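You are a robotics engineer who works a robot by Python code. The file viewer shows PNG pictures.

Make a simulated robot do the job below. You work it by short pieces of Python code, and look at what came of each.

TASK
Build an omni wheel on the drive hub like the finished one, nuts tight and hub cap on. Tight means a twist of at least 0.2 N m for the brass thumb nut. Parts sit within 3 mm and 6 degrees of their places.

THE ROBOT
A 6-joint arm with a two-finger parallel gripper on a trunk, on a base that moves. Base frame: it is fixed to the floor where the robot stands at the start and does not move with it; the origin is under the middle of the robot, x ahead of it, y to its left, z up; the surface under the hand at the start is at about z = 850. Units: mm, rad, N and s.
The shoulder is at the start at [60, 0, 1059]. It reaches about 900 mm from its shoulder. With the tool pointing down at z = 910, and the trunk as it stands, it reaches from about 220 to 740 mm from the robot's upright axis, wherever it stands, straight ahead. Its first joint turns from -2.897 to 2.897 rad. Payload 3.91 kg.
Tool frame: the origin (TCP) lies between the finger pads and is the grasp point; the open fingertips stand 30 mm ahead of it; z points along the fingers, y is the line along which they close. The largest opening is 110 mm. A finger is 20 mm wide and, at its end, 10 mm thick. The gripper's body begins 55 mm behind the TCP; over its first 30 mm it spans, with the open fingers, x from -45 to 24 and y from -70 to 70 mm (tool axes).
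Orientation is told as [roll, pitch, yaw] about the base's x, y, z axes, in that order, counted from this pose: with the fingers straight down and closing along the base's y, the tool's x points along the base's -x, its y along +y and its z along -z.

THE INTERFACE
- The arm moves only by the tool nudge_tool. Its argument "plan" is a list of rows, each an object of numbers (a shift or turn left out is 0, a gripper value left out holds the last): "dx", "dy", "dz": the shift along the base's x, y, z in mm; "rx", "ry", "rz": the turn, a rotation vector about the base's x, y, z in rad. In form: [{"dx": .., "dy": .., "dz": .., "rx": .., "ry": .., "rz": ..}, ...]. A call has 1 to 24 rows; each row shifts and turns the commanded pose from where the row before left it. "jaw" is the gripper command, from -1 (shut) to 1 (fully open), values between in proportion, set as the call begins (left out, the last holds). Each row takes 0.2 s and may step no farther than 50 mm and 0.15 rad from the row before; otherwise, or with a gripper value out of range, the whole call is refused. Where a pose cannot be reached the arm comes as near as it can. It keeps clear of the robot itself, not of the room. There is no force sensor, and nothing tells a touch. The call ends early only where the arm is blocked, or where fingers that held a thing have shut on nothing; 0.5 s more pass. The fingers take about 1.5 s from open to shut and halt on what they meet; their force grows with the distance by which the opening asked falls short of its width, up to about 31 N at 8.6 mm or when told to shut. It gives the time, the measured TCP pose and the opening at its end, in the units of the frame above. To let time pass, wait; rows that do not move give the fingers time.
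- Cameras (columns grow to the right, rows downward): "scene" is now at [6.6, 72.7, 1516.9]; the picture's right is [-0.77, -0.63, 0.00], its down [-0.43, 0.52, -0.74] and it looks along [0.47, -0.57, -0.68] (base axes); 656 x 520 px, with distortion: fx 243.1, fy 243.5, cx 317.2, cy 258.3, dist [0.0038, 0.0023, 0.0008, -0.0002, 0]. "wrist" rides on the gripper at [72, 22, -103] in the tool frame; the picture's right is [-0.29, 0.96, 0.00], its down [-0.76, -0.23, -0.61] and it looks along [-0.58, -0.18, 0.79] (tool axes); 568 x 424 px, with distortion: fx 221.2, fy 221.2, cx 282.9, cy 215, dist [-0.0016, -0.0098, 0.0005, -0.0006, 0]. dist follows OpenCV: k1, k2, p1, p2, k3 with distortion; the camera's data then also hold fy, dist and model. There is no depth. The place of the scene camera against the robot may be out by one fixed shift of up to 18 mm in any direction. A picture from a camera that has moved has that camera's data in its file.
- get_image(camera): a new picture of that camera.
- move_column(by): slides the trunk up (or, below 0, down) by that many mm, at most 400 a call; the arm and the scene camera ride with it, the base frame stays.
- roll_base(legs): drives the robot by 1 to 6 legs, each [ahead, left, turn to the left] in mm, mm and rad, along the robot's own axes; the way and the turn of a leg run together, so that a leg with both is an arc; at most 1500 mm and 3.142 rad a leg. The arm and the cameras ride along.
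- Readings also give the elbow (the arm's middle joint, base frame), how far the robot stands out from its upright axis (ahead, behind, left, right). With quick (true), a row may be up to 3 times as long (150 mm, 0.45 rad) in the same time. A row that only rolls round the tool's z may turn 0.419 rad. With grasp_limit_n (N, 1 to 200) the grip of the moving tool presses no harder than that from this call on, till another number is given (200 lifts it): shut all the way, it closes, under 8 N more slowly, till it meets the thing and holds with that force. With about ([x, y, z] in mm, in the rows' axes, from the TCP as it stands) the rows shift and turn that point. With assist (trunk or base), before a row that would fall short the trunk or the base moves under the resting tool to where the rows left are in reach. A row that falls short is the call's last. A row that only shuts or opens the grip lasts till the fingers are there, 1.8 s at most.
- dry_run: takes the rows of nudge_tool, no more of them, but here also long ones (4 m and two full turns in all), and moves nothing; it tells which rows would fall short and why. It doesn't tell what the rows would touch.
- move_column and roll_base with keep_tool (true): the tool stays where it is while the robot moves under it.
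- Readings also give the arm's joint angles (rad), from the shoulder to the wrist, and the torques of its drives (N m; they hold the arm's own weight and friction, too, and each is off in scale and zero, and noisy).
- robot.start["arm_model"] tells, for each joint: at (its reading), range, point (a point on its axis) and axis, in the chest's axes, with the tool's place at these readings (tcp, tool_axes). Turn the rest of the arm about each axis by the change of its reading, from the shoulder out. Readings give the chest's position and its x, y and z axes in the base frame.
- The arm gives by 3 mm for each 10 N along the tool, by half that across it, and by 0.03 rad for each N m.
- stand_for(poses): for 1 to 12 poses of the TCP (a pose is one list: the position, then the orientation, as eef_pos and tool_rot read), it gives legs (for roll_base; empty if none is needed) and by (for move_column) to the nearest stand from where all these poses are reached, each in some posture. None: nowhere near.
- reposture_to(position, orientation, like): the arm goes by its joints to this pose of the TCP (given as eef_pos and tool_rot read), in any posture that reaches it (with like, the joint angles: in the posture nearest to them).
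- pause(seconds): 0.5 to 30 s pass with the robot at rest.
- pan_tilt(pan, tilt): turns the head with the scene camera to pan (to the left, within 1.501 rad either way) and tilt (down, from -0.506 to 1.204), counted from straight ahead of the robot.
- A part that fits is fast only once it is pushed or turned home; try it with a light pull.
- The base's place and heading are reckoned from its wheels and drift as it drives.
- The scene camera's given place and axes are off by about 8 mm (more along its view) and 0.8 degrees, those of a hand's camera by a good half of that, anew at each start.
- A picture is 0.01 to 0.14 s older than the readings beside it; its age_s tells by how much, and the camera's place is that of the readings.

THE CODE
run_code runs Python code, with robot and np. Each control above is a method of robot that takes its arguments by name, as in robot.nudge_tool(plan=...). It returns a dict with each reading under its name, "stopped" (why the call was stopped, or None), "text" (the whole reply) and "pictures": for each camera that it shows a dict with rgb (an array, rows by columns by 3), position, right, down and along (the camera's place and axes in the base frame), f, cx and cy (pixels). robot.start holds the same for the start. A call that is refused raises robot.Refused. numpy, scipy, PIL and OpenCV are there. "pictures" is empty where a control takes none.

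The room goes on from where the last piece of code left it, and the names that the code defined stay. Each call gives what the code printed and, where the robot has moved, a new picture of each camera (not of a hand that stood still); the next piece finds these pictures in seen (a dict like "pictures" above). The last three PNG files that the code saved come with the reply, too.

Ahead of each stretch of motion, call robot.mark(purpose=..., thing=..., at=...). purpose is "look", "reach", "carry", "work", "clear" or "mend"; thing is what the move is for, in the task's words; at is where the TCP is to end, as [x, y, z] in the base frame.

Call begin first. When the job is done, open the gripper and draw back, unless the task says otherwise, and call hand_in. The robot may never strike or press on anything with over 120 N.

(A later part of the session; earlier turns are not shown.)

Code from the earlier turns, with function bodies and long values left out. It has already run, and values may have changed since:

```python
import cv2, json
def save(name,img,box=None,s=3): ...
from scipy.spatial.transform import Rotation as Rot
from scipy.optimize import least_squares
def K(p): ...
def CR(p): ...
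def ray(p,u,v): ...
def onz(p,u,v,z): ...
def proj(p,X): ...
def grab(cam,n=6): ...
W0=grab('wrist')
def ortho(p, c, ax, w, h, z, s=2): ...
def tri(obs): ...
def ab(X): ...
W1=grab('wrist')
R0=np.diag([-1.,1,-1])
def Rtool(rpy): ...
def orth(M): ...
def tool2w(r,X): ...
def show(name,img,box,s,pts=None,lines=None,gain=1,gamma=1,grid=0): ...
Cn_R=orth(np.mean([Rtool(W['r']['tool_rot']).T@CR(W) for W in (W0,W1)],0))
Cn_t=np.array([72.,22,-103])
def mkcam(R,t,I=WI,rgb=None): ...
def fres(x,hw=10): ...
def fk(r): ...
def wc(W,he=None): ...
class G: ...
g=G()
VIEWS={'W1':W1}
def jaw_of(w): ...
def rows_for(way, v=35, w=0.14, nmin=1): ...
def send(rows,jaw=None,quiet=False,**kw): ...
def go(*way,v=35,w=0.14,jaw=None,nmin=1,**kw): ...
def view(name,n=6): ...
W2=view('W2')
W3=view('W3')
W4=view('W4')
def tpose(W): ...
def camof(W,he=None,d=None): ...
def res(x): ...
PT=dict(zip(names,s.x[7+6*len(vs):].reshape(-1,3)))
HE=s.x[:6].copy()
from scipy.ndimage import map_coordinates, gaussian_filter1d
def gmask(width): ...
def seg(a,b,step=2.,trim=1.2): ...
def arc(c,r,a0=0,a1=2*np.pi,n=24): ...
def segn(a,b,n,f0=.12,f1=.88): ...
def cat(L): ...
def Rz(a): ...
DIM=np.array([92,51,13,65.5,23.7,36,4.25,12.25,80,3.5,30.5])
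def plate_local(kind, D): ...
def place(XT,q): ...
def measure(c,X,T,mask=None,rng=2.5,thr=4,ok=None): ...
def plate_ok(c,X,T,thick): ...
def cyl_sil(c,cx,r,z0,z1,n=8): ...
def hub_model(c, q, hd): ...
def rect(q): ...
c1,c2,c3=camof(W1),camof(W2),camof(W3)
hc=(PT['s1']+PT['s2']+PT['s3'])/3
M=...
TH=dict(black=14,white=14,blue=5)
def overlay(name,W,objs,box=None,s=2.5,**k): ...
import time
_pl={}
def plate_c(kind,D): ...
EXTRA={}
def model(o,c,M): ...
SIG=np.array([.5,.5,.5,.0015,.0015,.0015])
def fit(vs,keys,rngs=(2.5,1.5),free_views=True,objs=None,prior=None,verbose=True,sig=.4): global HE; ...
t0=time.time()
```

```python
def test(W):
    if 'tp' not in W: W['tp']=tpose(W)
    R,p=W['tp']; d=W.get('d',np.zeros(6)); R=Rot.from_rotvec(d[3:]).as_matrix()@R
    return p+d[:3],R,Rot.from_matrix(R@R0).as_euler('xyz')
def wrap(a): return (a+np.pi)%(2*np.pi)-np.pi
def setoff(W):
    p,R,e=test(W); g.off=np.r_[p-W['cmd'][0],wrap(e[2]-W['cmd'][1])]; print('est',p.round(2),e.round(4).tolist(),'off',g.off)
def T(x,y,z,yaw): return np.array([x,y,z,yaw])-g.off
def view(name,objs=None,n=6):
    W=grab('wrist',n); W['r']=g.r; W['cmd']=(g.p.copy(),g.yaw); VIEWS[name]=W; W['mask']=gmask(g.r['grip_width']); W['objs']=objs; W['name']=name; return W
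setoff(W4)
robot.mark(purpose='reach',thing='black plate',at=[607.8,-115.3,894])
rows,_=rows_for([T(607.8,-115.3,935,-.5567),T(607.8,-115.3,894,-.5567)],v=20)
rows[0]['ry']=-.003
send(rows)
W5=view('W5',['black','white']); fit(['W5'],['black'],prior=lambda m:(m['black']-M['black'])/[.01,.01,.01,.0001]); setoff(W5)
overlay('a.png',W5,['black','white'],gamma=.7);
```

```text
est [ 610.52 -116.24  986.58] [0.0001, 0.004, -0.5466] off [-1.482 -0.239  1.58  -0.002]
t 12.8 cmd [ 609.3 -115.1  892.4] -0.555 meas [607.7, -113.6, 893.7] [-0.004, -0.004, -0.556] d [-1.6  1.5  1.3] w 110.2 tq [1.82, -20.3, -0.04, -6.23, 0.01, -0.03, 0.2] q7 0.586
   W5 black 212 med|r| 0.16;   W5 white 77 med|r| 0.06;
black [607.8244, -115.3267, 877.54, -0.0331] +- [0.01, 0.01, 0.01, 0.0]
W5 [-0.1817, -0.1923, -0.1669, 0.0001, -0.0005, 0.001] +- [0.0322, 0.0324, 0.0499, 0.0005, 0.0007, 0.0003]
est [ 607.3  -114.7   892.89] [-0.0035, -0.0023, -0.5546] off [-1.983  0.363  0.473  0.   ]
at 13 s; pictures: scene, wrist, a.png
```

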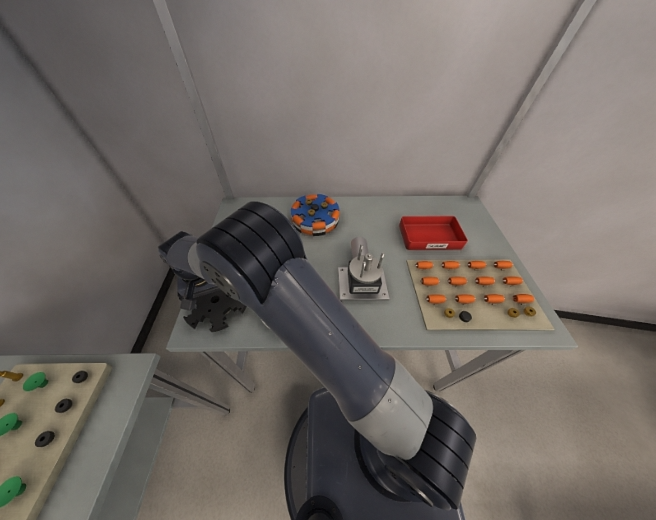

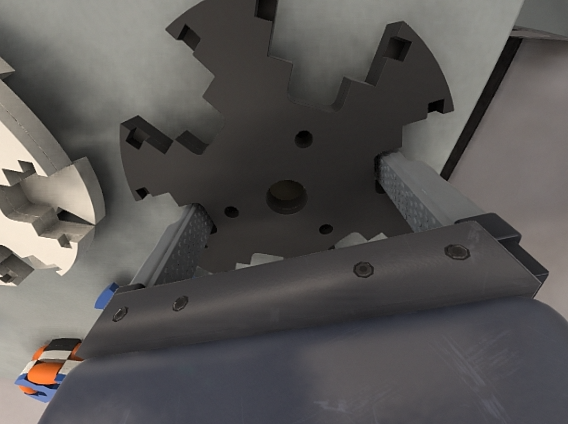

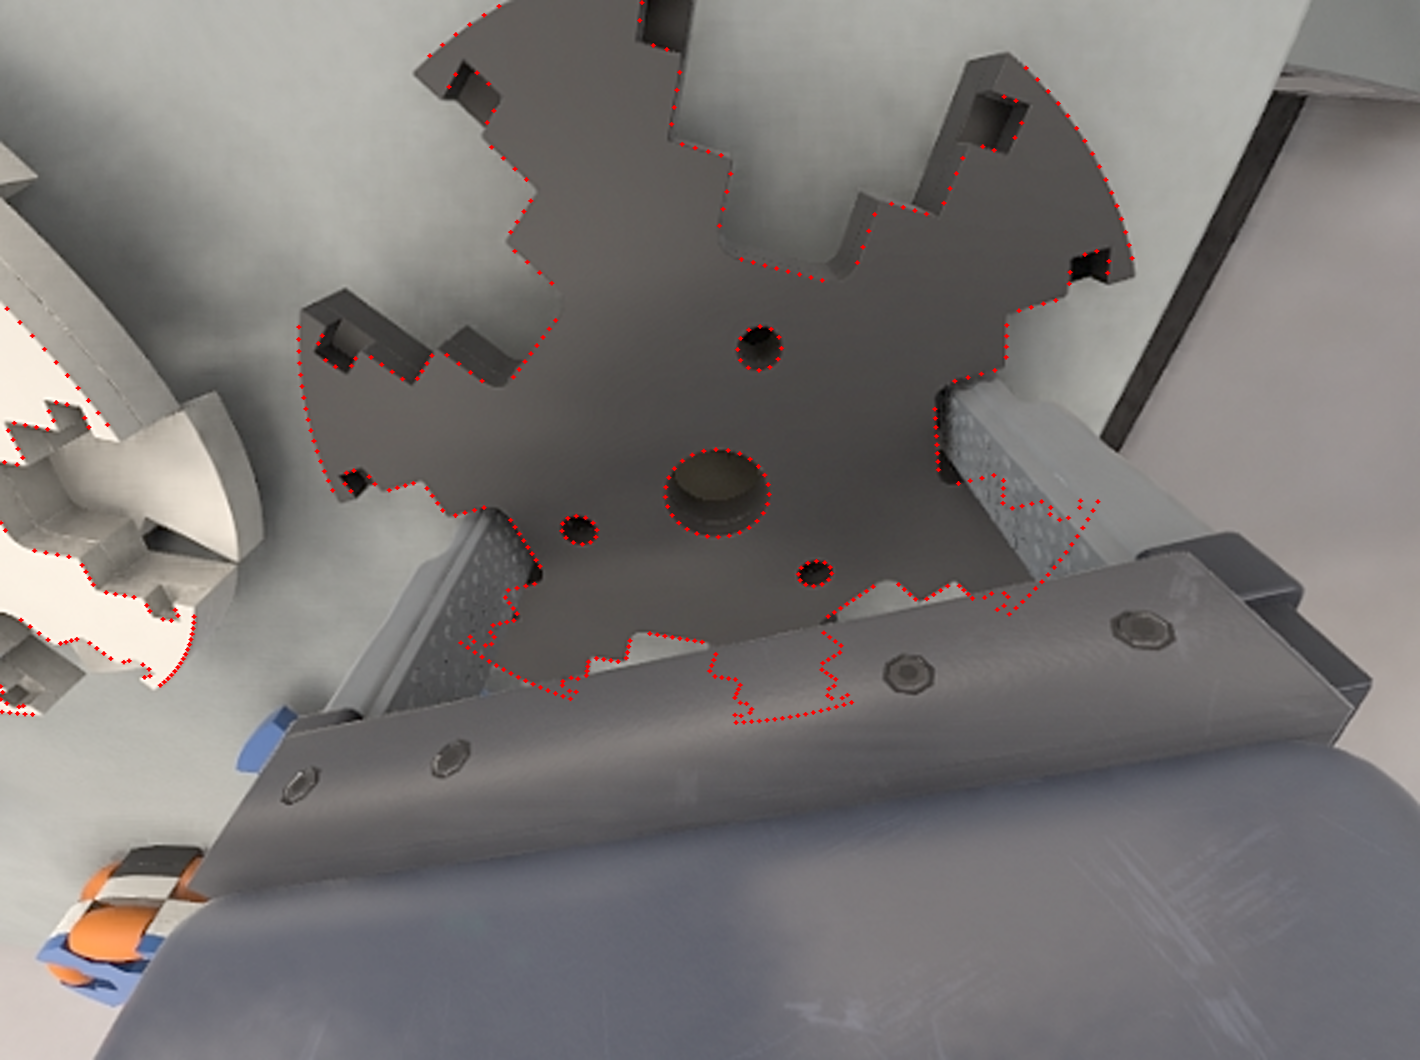

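```python
def thick(W,o,rng,top=None):
    c=camof(W); X,Tn=model(o,c,M); N=np.stack([Tn[:,1],-Tn[:,0],0*Tn[:,0]],1); front=((c['position']-X)*N).sum(1)>15; out=[]
    for t in rng:
        idx,e,n=measure(c,X-[0,0,t],Tn,W['mask'],1,ok=front,thr=8); r=((proj(c,X[idx]-[0,0,t])-e)*n).sum(1) if len(idx) else np.array([9.]); out.append(np.exp(-r*r/.1).sum())
    return rng[int(np.argmax(out))]
print([thick(W,'black',np.arange(8,20,.25)) for W in (W3,W4,W5)],[thick(W,'blue',np.arange(3,12,.25)) for W in (W1,W2,W3,W4)])
send([{}],jaw=-1)
robot.mark(purpose='carry',thing='black plate',at=[304.8,-441.9,962])
yawH=M['hub'][3]-np.pi/6; print(yawH)
go(T(607.3,-114.7,940,-.555),T(450,-285,1050,-.74),T(330,-415,1050,yawH+.03),T(304.8,-441.9,1036,yawH))
W6=view('W6',['mat','white','blue','base'])
def inhand(W,o):
    p,R,e=test(W); q=M[o]; Ro=Rz(q[3]) if len(q)<6 else Rot.from_rotvec([q[4],q[5],0]).as_matrix()@Rz(q[3]); return R.T@(q[:3]-p),R.T@Ro
def fromhand(W,h):
    p,R,e=test(W); Ro=R@h[1]; z=Ro[:,2]; rv=np.array([-z[1],z[0],0]); Ry=Rot.from_rotvec(rv).as_matrix().T@Ro
    return np.r_[p+R@h[0],np.arctan2(Ry[1,0],Ry[0,0]),rv[:2]]
h=inhand(W5,'black'); print(h[0]); M['black_h']=fromhand(W6,h)
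overlay('a.png',W6,['mat','white','blue','base','black_h','hub'],gamma=.7);
S=grab('scene'); show('b.png',S['rgb'],(310,190,430,310),8);
```

```text
[np.float64(16.5), np.float64(16.25), np.float64(16.5)] [np.float64(7.25), np.float64(7.0), np.float64(7.0), np.float64(7.25)]
t 13.8 cmd [ 609.3 -115.1  892.4] -0.555 meas [606.8, -114.7, 892.9] [0.001, -0.002, -0.555] d [-2.5  0.4  0.5] w 103.4 tq [1.12, -20.61, -0.25, -5.94, 0.1, 0.09, 0.29] q7 0.581
-0.9055506512930533
t 17.9 cmd [ 306.8 -442.3 1035.5] -0.906 meas [305.1, -440.9, 1040.2] [0.005, 0.0, -0.902] d [-1.7  1.4  4.7] w 103.4 tq [1.29, -13.61, -0.08, -6.76, -0.09, 0.02, 0.26] q7 0.024
[-0.742 -0.204 15.355]
at 18 s; pictures: scene, wrist, a.png, b.png
```

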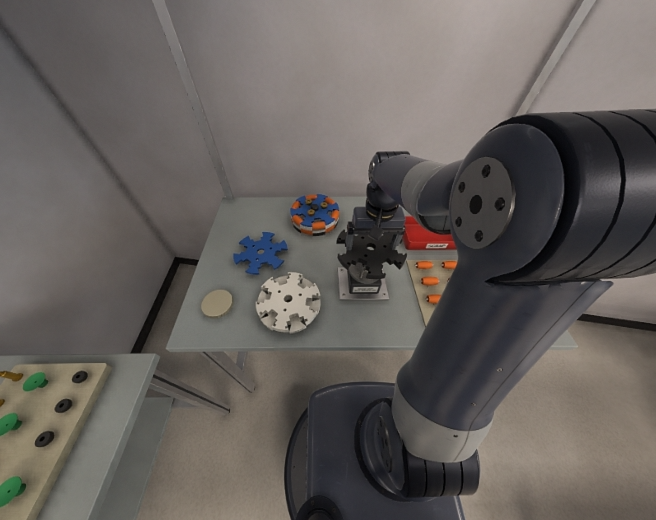

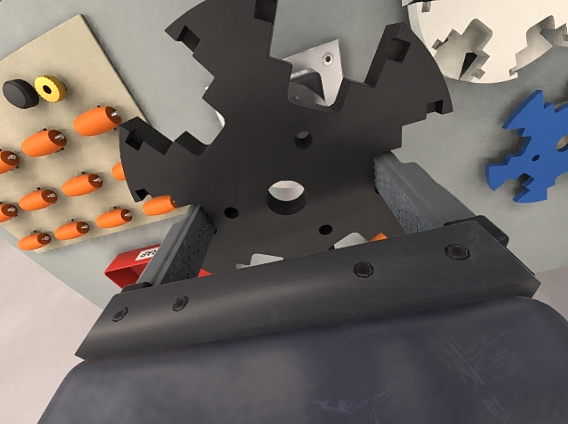

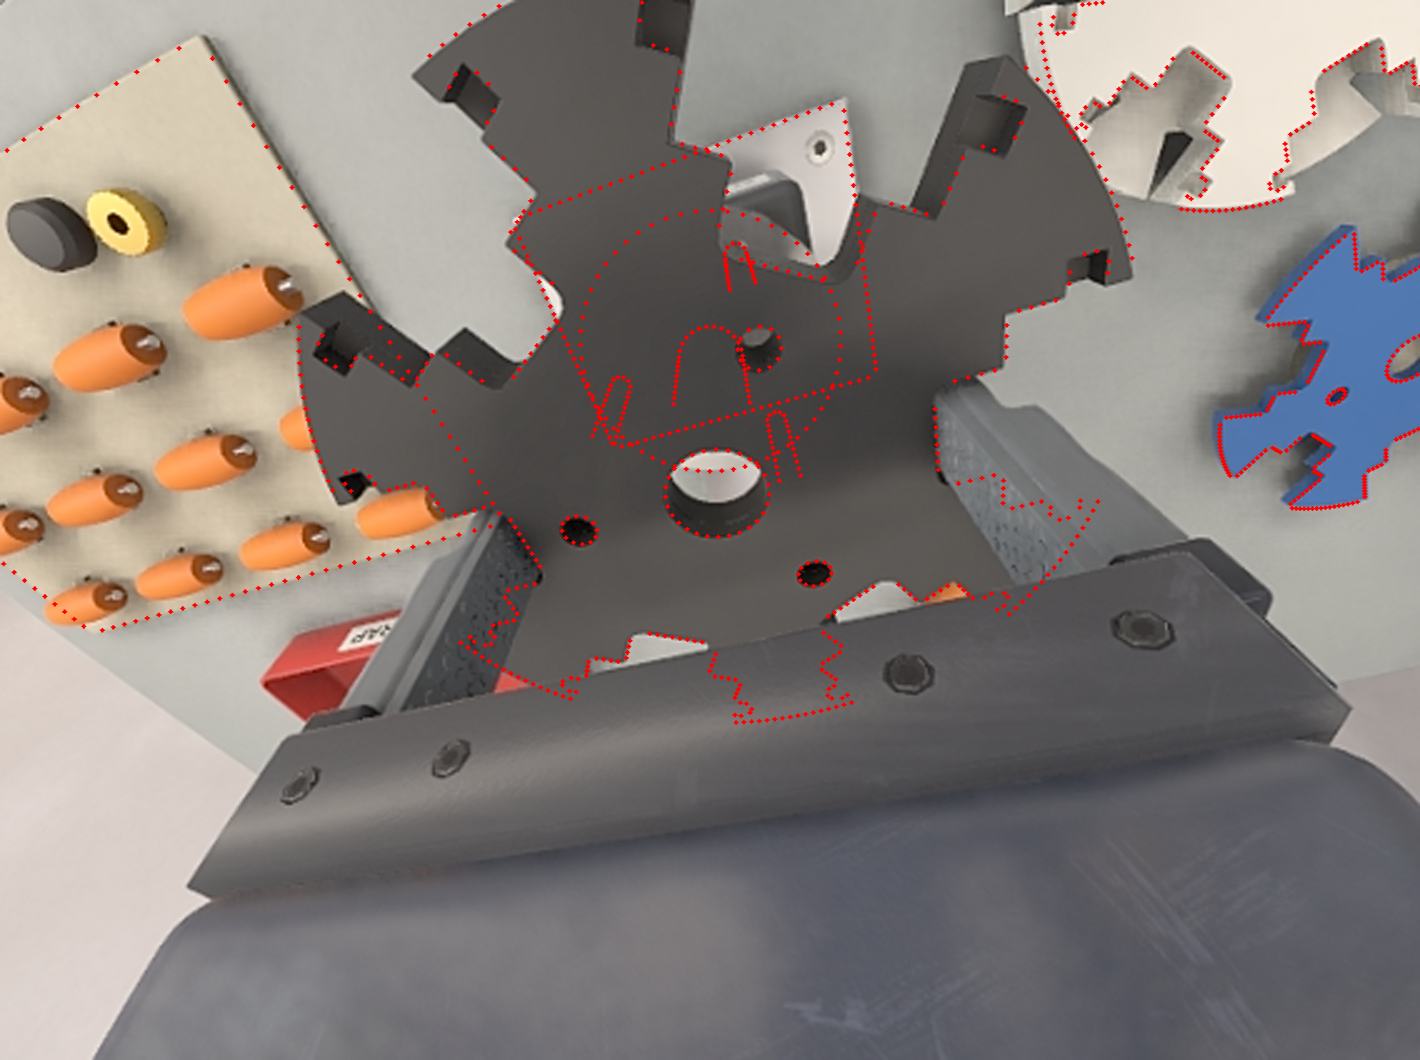

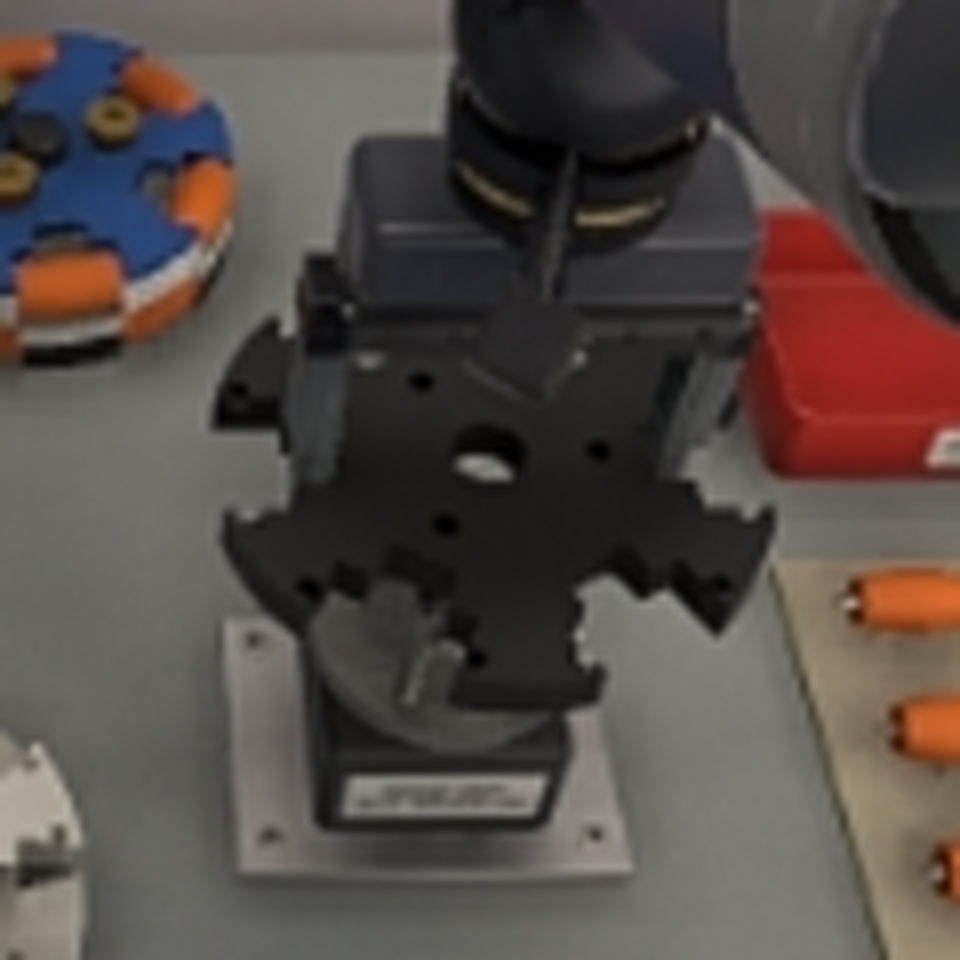

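```python
TH.update(black=16.5,blue=7)
def plate_outline(kind,D):
    R,ni,nh,wi,wh=D[:5]; xo=np.sqrt(R*R-wh*wh); a=np.arcsin(wh/R)
    P=[(xo,-wh,0),(wi,-wh,0),(wi,-nh,0),(ni,-nh,0),(ni,nh,0),(wi,nh,0),(wi,wh,0)]+[(R*np.cos(t),R*np.sin(t),0) for t in np.linspace(a,np.pi/3-a,8)[:-1]]
    off=0 if kind=='black' else np.pi/6
    return np.concatenate([np.array(P)@Rz(off+k*np.pi/3).T for k in range(6)])
def occl(W,o,th=None,full=False):
    k=o.split('_')[0]; c=camof(W); P=arc((0,0,0),full,n=72)[0] if full else plate_outline(k,DIM); m=np.zeros((424,568),np.uint8)
    for t in np.linspace(0,th or TH[k],8):
        X=place((P-[0,0,t],P),M[o])[0]; cv2.fillPoly(m,[np.round(proj(c,X)).astype(np.int32)],1)
    return cv2.dilate(m,np.ones((7,7),np.uint8))>0
def locate(W,held,th=None,full=False):
    m=occl(W,held,th,full)
    for o in W['objs']:
        if o!=held: W['mask_'+o]=W['mask']|m
    if held not in W['objs']: W['objs'].append(held)
    fit([W['name']],[held],rngs=(3,2,1.2)); setoff(W); print('in hand',inhand(W,held)[0])
locate(W6,'black_h'); print(M['hub'], W6['position'], W6['tp'][1], fk(g.r))
overlay('a.png',W6,['mat','white','blue','base','black_h'],gamma=.7);
```

```text
W6 mat 50 med|r| 0.13;   W6 white 105 med|r| 0.07;   W6 blue 159 med|r| 0.08;   W6 base 19 med|r| 0.14;   W6 black_h 212 med|r| 0.15;
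black_h [305.6378, -443.6799, 1024.0437, -0.3812, 0.0074, 0.0012] +- [0.103, 0.138, 0.103, 0.001, 0.001, 0.001]
W6 [-0.3449, -0.954, -0.4877, 0.0002, -0.0004, -0.0011] +- [0.0998, 0.1444, 0.0854, 0.0006, 0.0003, 0.0002]
est [ 305.19 -442.67 1039.33] [0.0063, 0.0004, -0.9032] off [-1.595 -0.404  3.802  0.003]
in hand [-1.08  -0.369 15.283]
[ 304.763 -441.931  931.644   -0.382] [ 277.9 -372.5 1142.9] [ 305.532 -441.713 1039.817] (array([ 304.133, -442.949, 1039.524]), array([ 0.005, -0.001, -0.902]))
at 18 s; pictures: a.png
```

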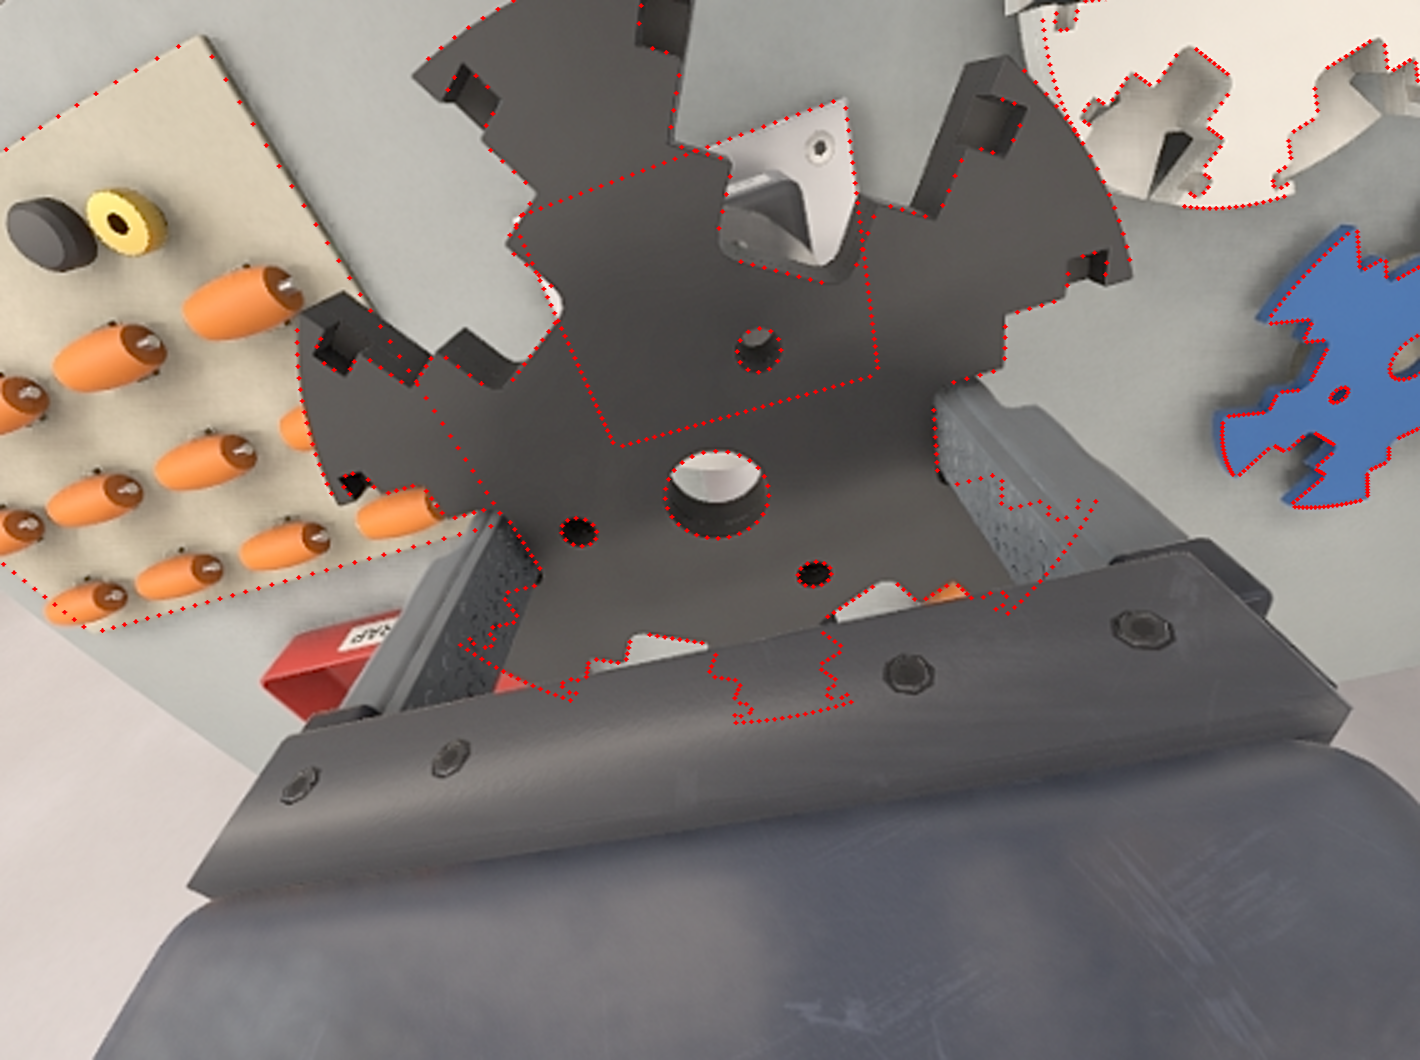

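```python
def step(dx=0,dy=0,dz=0,rx=0,ry=0,rz=0,n=2,**kw):
    return send([dict(dx=float(dx/n),dy=float(dy/n),dz=float(dz/n),rx=float(rx/n),ry=float(ry/n),rz=float(rz/n))]*n,**kw)
h=inhand(W6,'black_h')
step(-.87,1.7,-7,rx=-.005)
W7=view('W7',['mat','white','blue','base']); M['black_h']=fromhand(W7,h); locate(W7,'black_h'); print(M['black_h'][:4]-M['hub'], fk(g.r), g.r['joint angles'], W6['r']['joint angles'])
```

```text
t 18.8 cmd [ 305.9 -440.6 1028.5] -0.906 meas [303.7, -441.3, 1031.8] [-0.004, -0.006, -0.902] d [-2.2 -0.7  3.3] w 103.4 tq [1.55, -13.7, -0.1, -6.64, 0.04, 0.06, 0.19] q7 0.033
   W7 mat 48 med|r| 0.11;   W7 white 105 med|r| 0.08;   W7 blue 141 med|r| 0.09;   W7 base 20 med|r| 0.11;   W7 black_h 213 med|r| 0.17;
black_h [305.308, -442.9778, 1015.9045, -0.3819, -0.0016, 0.0043] +- [0.1, 0.135, 0.104, 0.001, 0.001, 0.001]
W7 [0.632, -0.1383, 0.3003, 0.0001, -0.0006, -0.0014] +- [0.0964, 0.1416, 0.0869, 0.0007, 0.0003, 0.0002]
est [ 304.92 -441.82 1031.19] [-0.002, -0.0047, -0.9037] off [-0.991 -1.262  2.662  0.002]
in hand [-1.074 -0.379 15.29 ]
[ 0.545 -1.047 84.26   0.   ] (array([ 303.404, -441.665, 1031.704]), array([-0.002, -0.006, -0.903])) [-0.047, 0.398, 0.0, 1.611, -0.002, 1.127, 0.033] [-0.042, 0.391, 0.0, 1.592, 0.005, 1.157, 0.024]
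at 19 s; pictures: scene, wrist
```

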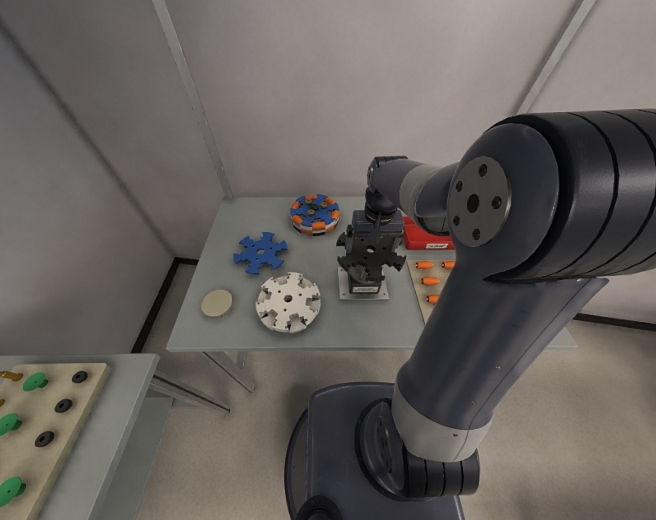

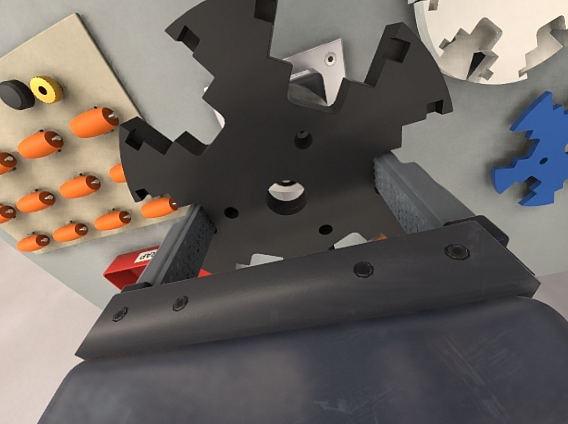

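```python
send([dict(dx=-.55,dy=1.05,dz=-1),dict(dz=-2),dict(dz=-3),dict(dz=-3)])
W8=view('W8',['mat','white','blue','base']); M['black_h']=fromhand(W8,h); locate(W8,'black_h'); print(M['black_h'][:4]-M['hub'], fk(g.r), g.r['joint angles'])
show('a.png',W8['rgb'],(200,100,380,260),6,gamma=.6);
```

```text
t 20.0 cmd [ 305.4 -439.5 1019.5] -0.906 meas [304.3, -439.6, 1021.8] [-0.002, -0.004, -0.902] d [-1.1 -0.1  2.3] w 103.4 tq [2.13, -12.71, -0.14, -6.87, 0.01, -0.1, 0.2] q7 0.033
   W8 mat 46 med|r| 0.17;   W8 white 105 med|r| 0.07;   W8 blue 131 med|r| 0.11;   W8 base 19 med|r| 0.13;   W8 black_h 213 med|r| 0.18;
black_h [304.4371, -441.5239, 1005.9724, -0.382, 0.0003, 0.0047] +- [0.098, 0.129, 0.105, 0.001, 0.001, 0.001]
W8 [-0.2769, -0.679, -0.2188, 0.0006, 0.0001, -0.0015] +- [0.0942, 0.1348, 0.0868, 0.0007, 0.0003, 0.0003]
est [ 304.07 -440.39 1021.27] [-0.0013, -0.0028, -0.9039] off [-1.296 -0.88   1.744  0.002]
in hand [-1.075 -0.388 15.301]
[-0.326  0.407 74.328 -0.   ] (array([ 302.618, -440.728, 1022.744]), array([-0.002, -0.006, -0.903])) [-0.047, 0.408, 0.0, 1.628, -0.002, 1.1, 0.033]
at 20 s; pictures: scene, wrist, a.png
```

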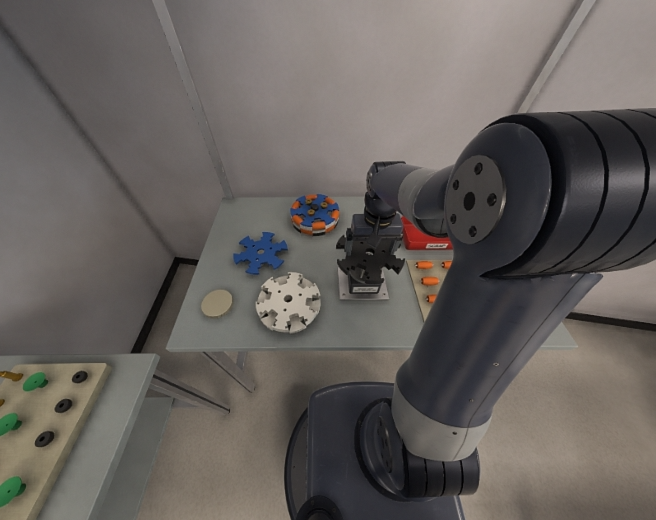

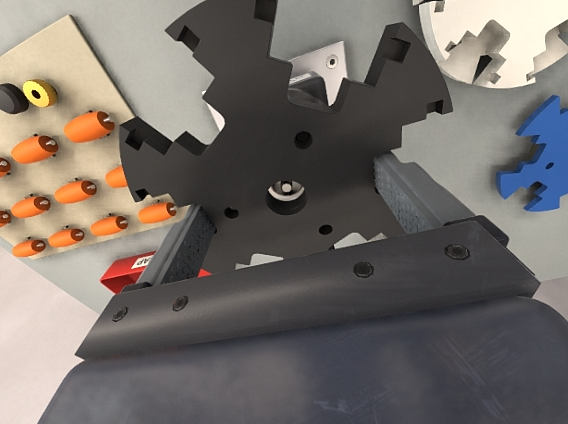

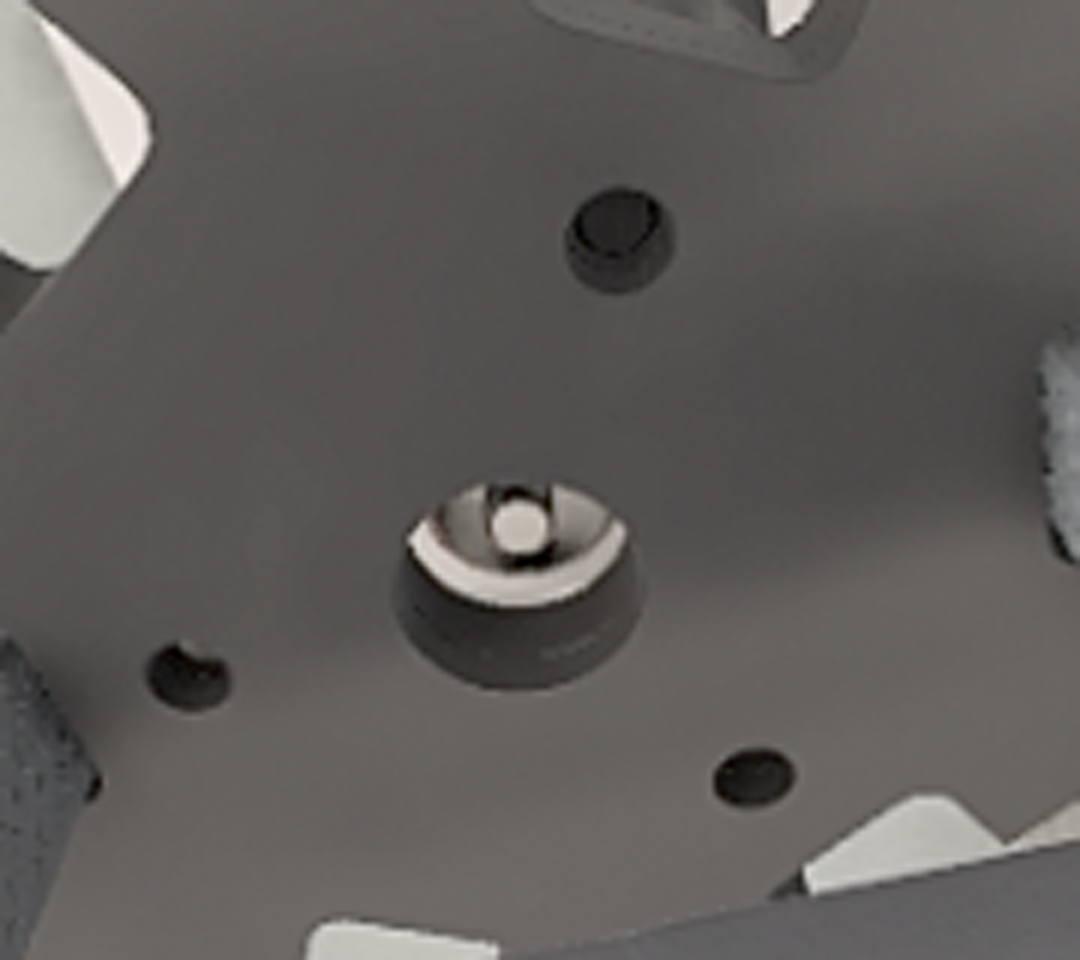

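```python
send([dict(dx=.3,dy=-.35,dz=-3),dict(dz=-4),dict(dz=-4),dict(dz=-4)])
lag=g.r['eef_pos'][2]-g.p[2]
if lag<4.5:
    send([dict(dz=-7),dict(dz=-10),dict(dz=-10),dict(dz=-9),dict(dz=-5),dict(dz=-2.5)])
W9=view('W9',['mat','white','blue','base']); M['black_h']=fromhand(W9,h); locate(W9,'black_h'); print(M['black_h'][:4]-M['hub'])
show('a.png',W9['rgb'],None,2.5,gamma=.7);
```

```text
t 21.1 cmd [ 305.7 -439.9 1004.5] -0.906 meas [303.4, -440.8, 1006.5] [-0.002, -0.004, -0.902] d [-2.3 -0.9  2. ] w 103.4 tq [1.92, -13.36, 0.03, -6.86, -0.35, 0.01, 0.22] q7 0.031
t 22.6 cmd [ 305.7 -439.9  961. ] -0.906 meas [303.8, -441.0, 965.7] [0.001, -0.005, -0.905] d [-1.9 -1.1  4.7] w 103.4 tq [1.85, -13.21, -0.1, -5.2, -0.56, 0.2, 0.21] q7 0.03
   W9 mat 41 med|r| 0.14;   W9 white 51 med|r| 0.06;   W9 blue 32 med|r| 0.14;   W9 base 24 med|r| 0.12;   W9 black_h 182 med|r| 0.16;
black_h [304.1448, -441.8209, 948.1574, -0.3832, 0.0025, 0.0015] +- [0.098, 0.124, 0.098, 0.001, 0.002, 0.001]
W9 [0.1485, 0.42, -1.2574, 0.0006, -0.0006, -0.0009] +- [0.0931, 0.1322, 0.074, 0.0009, 0.0004, 0.0004]
est [ 303.73 -440.71  963.53] [0.0022, -0.0041, -0.9052] off [-1.934 -0.848  2.505  0.001]
in hand [-1.068 -0.393 15.378]
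[-0.619  0.11  16.513 -0.001]
at 23 s; pictures: scene, wrist, a.png
```

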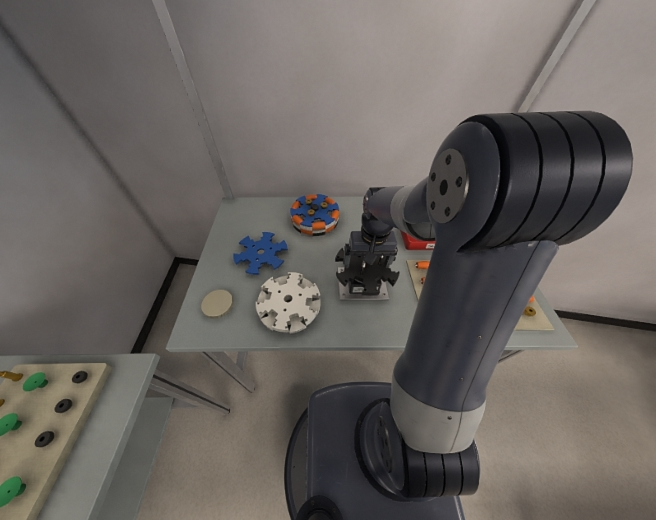

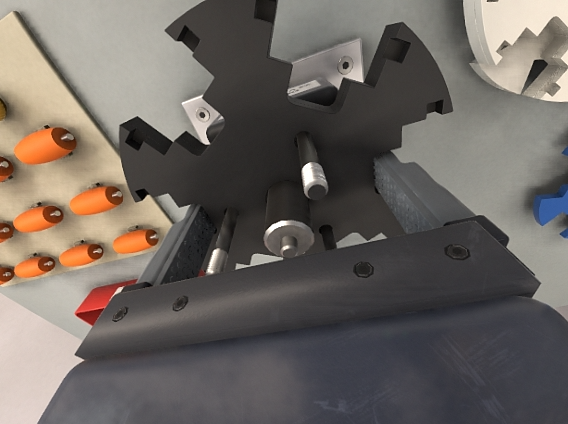

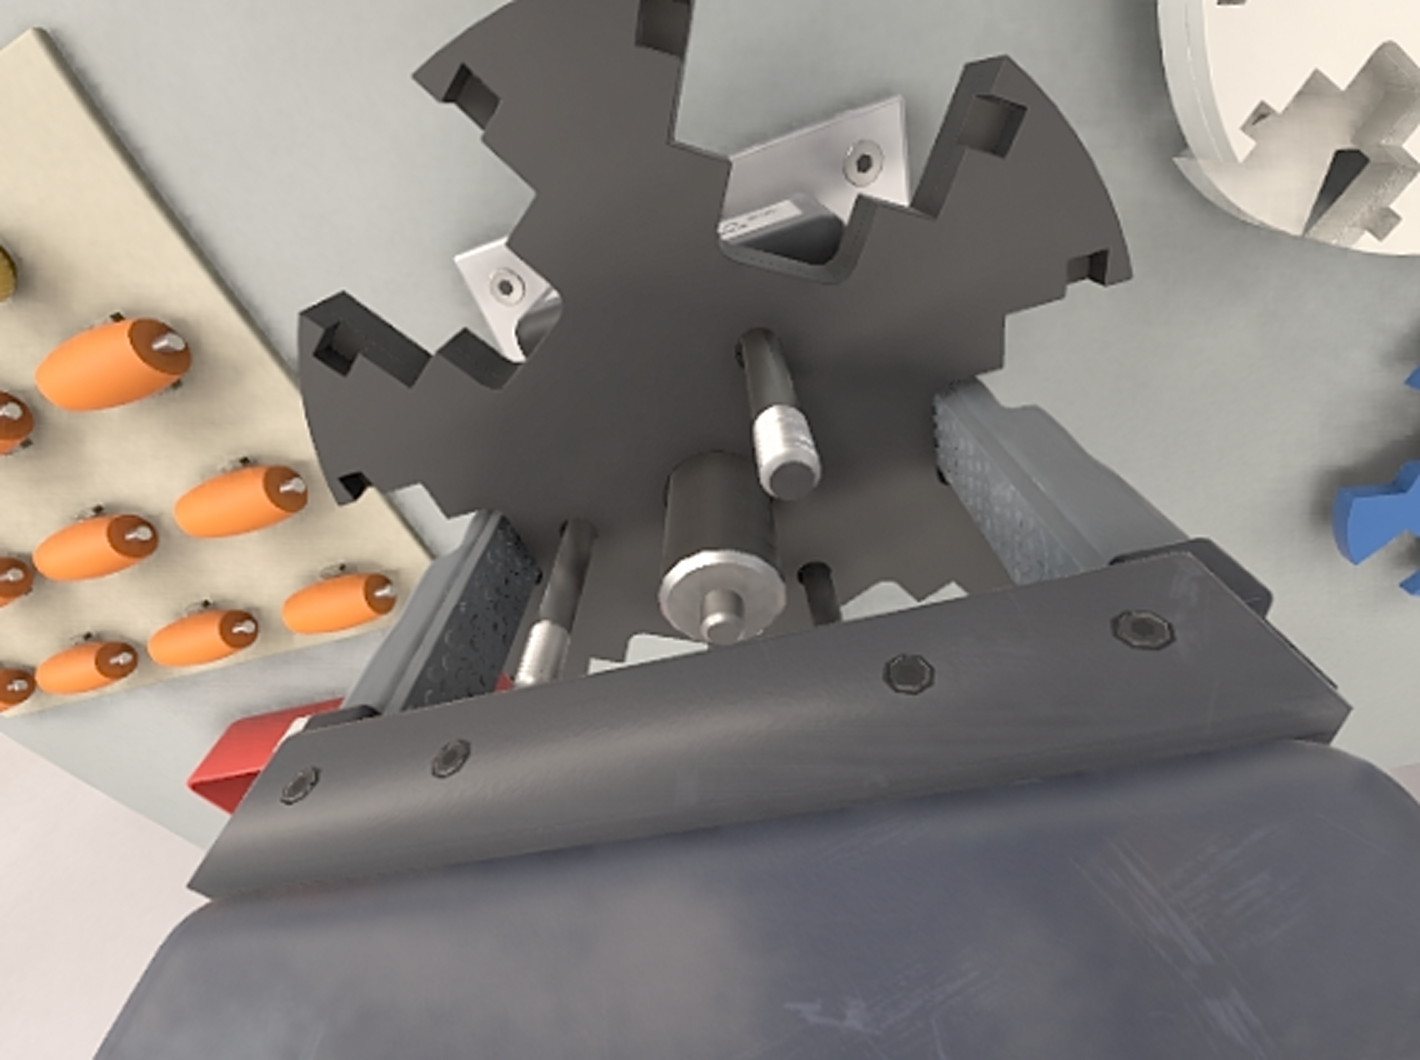

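```python
def roller_frame(q):
    p=q[4] if len(q)>4 else 0.
    a=np.array([np.cos(q[3])*np.cos(p),np.sin(q[3])*np.cos(p),np.sin(p)]); return np.array(q[:3]),a
def roller_model(o,c,M):
    P,a=roller_frame(M[o]); h,rm,re=M['rd'][:3]; C=c['position']-P; cs=C@a; e1=C-cs*a; cr=np.linalg.norm(e1); e1/=cr; e2=np.cross(a,e1); L=[]
    def sil(s,sg):
        r=rm-(rm-re)*(s/h)**2; dr=-2*(rm-re)*s/h/h; ph=np.arccos(np.clip((r+dr*(cs-s))/cr,-1,1))
        return P+s[:,None]*a+r[:,None]*(np.cos(ph)[:,None]*e1+sg*np.sin(ph)[:,None]*e2),ph
    s=np.linspace(-h*.93,h*.93,20)
    for sg in (-1,1):
        X=sil(s,sg)[0]; Tn=sil(s+.01,sg)[0]-X; L.append((X,Tn/np.linalg.norm(Tn,axis=1)[:,None]))
    for en in (-1,1):
        pm=np.pi*.95 if cs*en>h+15 else sil(np.array([en*h]),1)[1][0]*.9
        ph=np.linspace(-pm,pm,20); L.append((P+en*h*a+re*(np.cos(ph)[:,None]*e1+np.sin(ph)[:,None]*e2),-np.sin(ph)[:,None]*e1+np.cos(ph)[:,None]*e2))
    return cat(L)
EXTRA['rol']=roller_model
M['rd']=np.array([22.5,14,10.5])
c1=camof(W1); AX=-.907+np.pi/2
px=[(413,243),(307,288),(209,328),(122,366),(467,336),(366,373),(274,405),(190,437),(511,415),(417,445),(329,473),(249,499)]
RN=['rol_%d'%i for i in range(12)]
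for k,(u,v) in zip(RN,px): M[k]=np.r_[onz(c1,(u+.5)/2.5-.5,(v+.5)/2.5-.5,864.5),AX]
for W in (W6,W7,W8,W9):
    for k in RN: W['mask_'+k]=W['mask_mat']
t0=time.time()
for k in RN: fit(['W1','W2','W6','W9'],[k],rngs=(3,2),free_views=False,objs=[k],verbose=False,prior=lambda m:(m[k][2:]-[864.5,AX])/[1,.05])
fit(['W1','W2','W6','W9'],['rd']+RN[:2]+RN[4:6]+RN[8:10],rngs=(2,1.2),free_views=False,objs=RN[:2]+RN[4:6]+RN[8:10])
for k in RN: fit(['W1','W2','W6','W9'],[k],rngs=(1.5,),free_views=False,objs=[k],verbose=False); print(k,M[k],ab(M[k][:3]))
print(time.time()-t0)
overlay('a.png',W9,RN,(0,110,180,290),7); overlay('b.png',W1,RN,(10,70,230,220),6);
```

```text
W1 rol_0 80 med|r| 0.14;   W1 rol_1 80 med|r| 0.09;   W1 rol_4 79 med|r| 0.13;   W1 rol_5 80 med|r| 0.16;   W1 rol_8 80 med|r| 0.10;   W1 rol_9 80 med|r| 0.15;   W2 rol_0 79 med|r| 0.12;   W2 rol_1 80 med|r| 0.11;   W2 rol_4 79 med|r| 0.15;   W2 rol_5 80 med|r| 0.15;   W2 rol_8 77 med|r| 0.12;   W2 rol_9 79 med|r| 0.11;   W6 rol_0 70 med|r| 0.12;   W6 rol_1 80 med|r| 0.11;   W6 rol_4 24 med|r| 0.15;   W6 rol_5 80 med|r| 0.13;   W6 rol_8 38 med|r| 0.10;   W6 rol_9 79 med|r| 0.12;   W9 rol_0 80 med|r| 0.18;   W9 rol_1 15 med|r| 0.22;   W9 rol_4 80 med|r| 0.18;   W9 rol_5 79 med|r| 0.21;   W9 rol_8 68 med|r| 0.14;   W9 rol_9 79 med|r| 0.15;
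rd [23.1851, 12.932, 9.9647] +- [0.044, 0.032, 0.032]
rol_0 [100.0863, -518.4138, 864.2842, 0.6649] +- [0.182, 0.148, 0.241, 0.003]
rol_1 [32.9636, -571.2841, 863.9864, 0.6681] +- [0.308, 0.252, 0.356, 0.003]
rol_4 [138.3043, -567.4859, 864.1278, 0.6677] +- [0.184, 0.238, 0.296, 0.003]
rol_5 [71.0522, -620.1758, 864.0499, 0.6657] +- [0.223, 0.261, 0.263, 0.003]
rol_8 [176.5186, -616.5181, 864.0758, 0.6667] +- [0.147, 0.29, 0.293, 0.004]
rol_9 [109.2715, -669.2172, 864.1139, 0.6597] +- [0.201, 0.327, 0.276, 0.004]
rol_0 [ 100.114 -518.396  864.314    0.665] [ 472.853 -234.877  864.314]
rol_1 [  32.978 -571.266  864.015    0.668] [ 474.159 -320.321  864.015]
rol_2 [ -35.222 -624.781  862.825    0.668] [ 475.332 -407.004  862.825]
rol_3 [-103.297 -678.211  861.934    0.662] [ 476.513 -493.534  861.934]
rol_4 [ 138.322 -567.47   864.156    0.668] [ 535.044 -234.271  864.156]
rol_5 [  71.051 -620.182  864.05     0.666] [ 536.143 -319.727  864.05 ]
rol_6 [   3.946 -673.036  863.836    0.665] [ 537.454 -405.137  863.836]
rol_7 [ -63.682 -726.161  863.219    0.671] [ 538.664 -491.127  863.219]
rol_8 [ 176.509 -616.525  864.071    0.667] [ 597.207 -233.67   864.071]
rol_9 [ 109.275 -669.218  864.111    0.66 ] [ 598.313 -319.085  864.111]
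rol_10 [  41.901 -722.076  863.853    0.661] [ 599.465 -404.711  863.853]
rol_11 [ -25.773 -775.643  862.886    0.671] [ 600.998 -491.006  862.886]
3.4917778968811035
at 23 s; pictures: a.png, b.png
```

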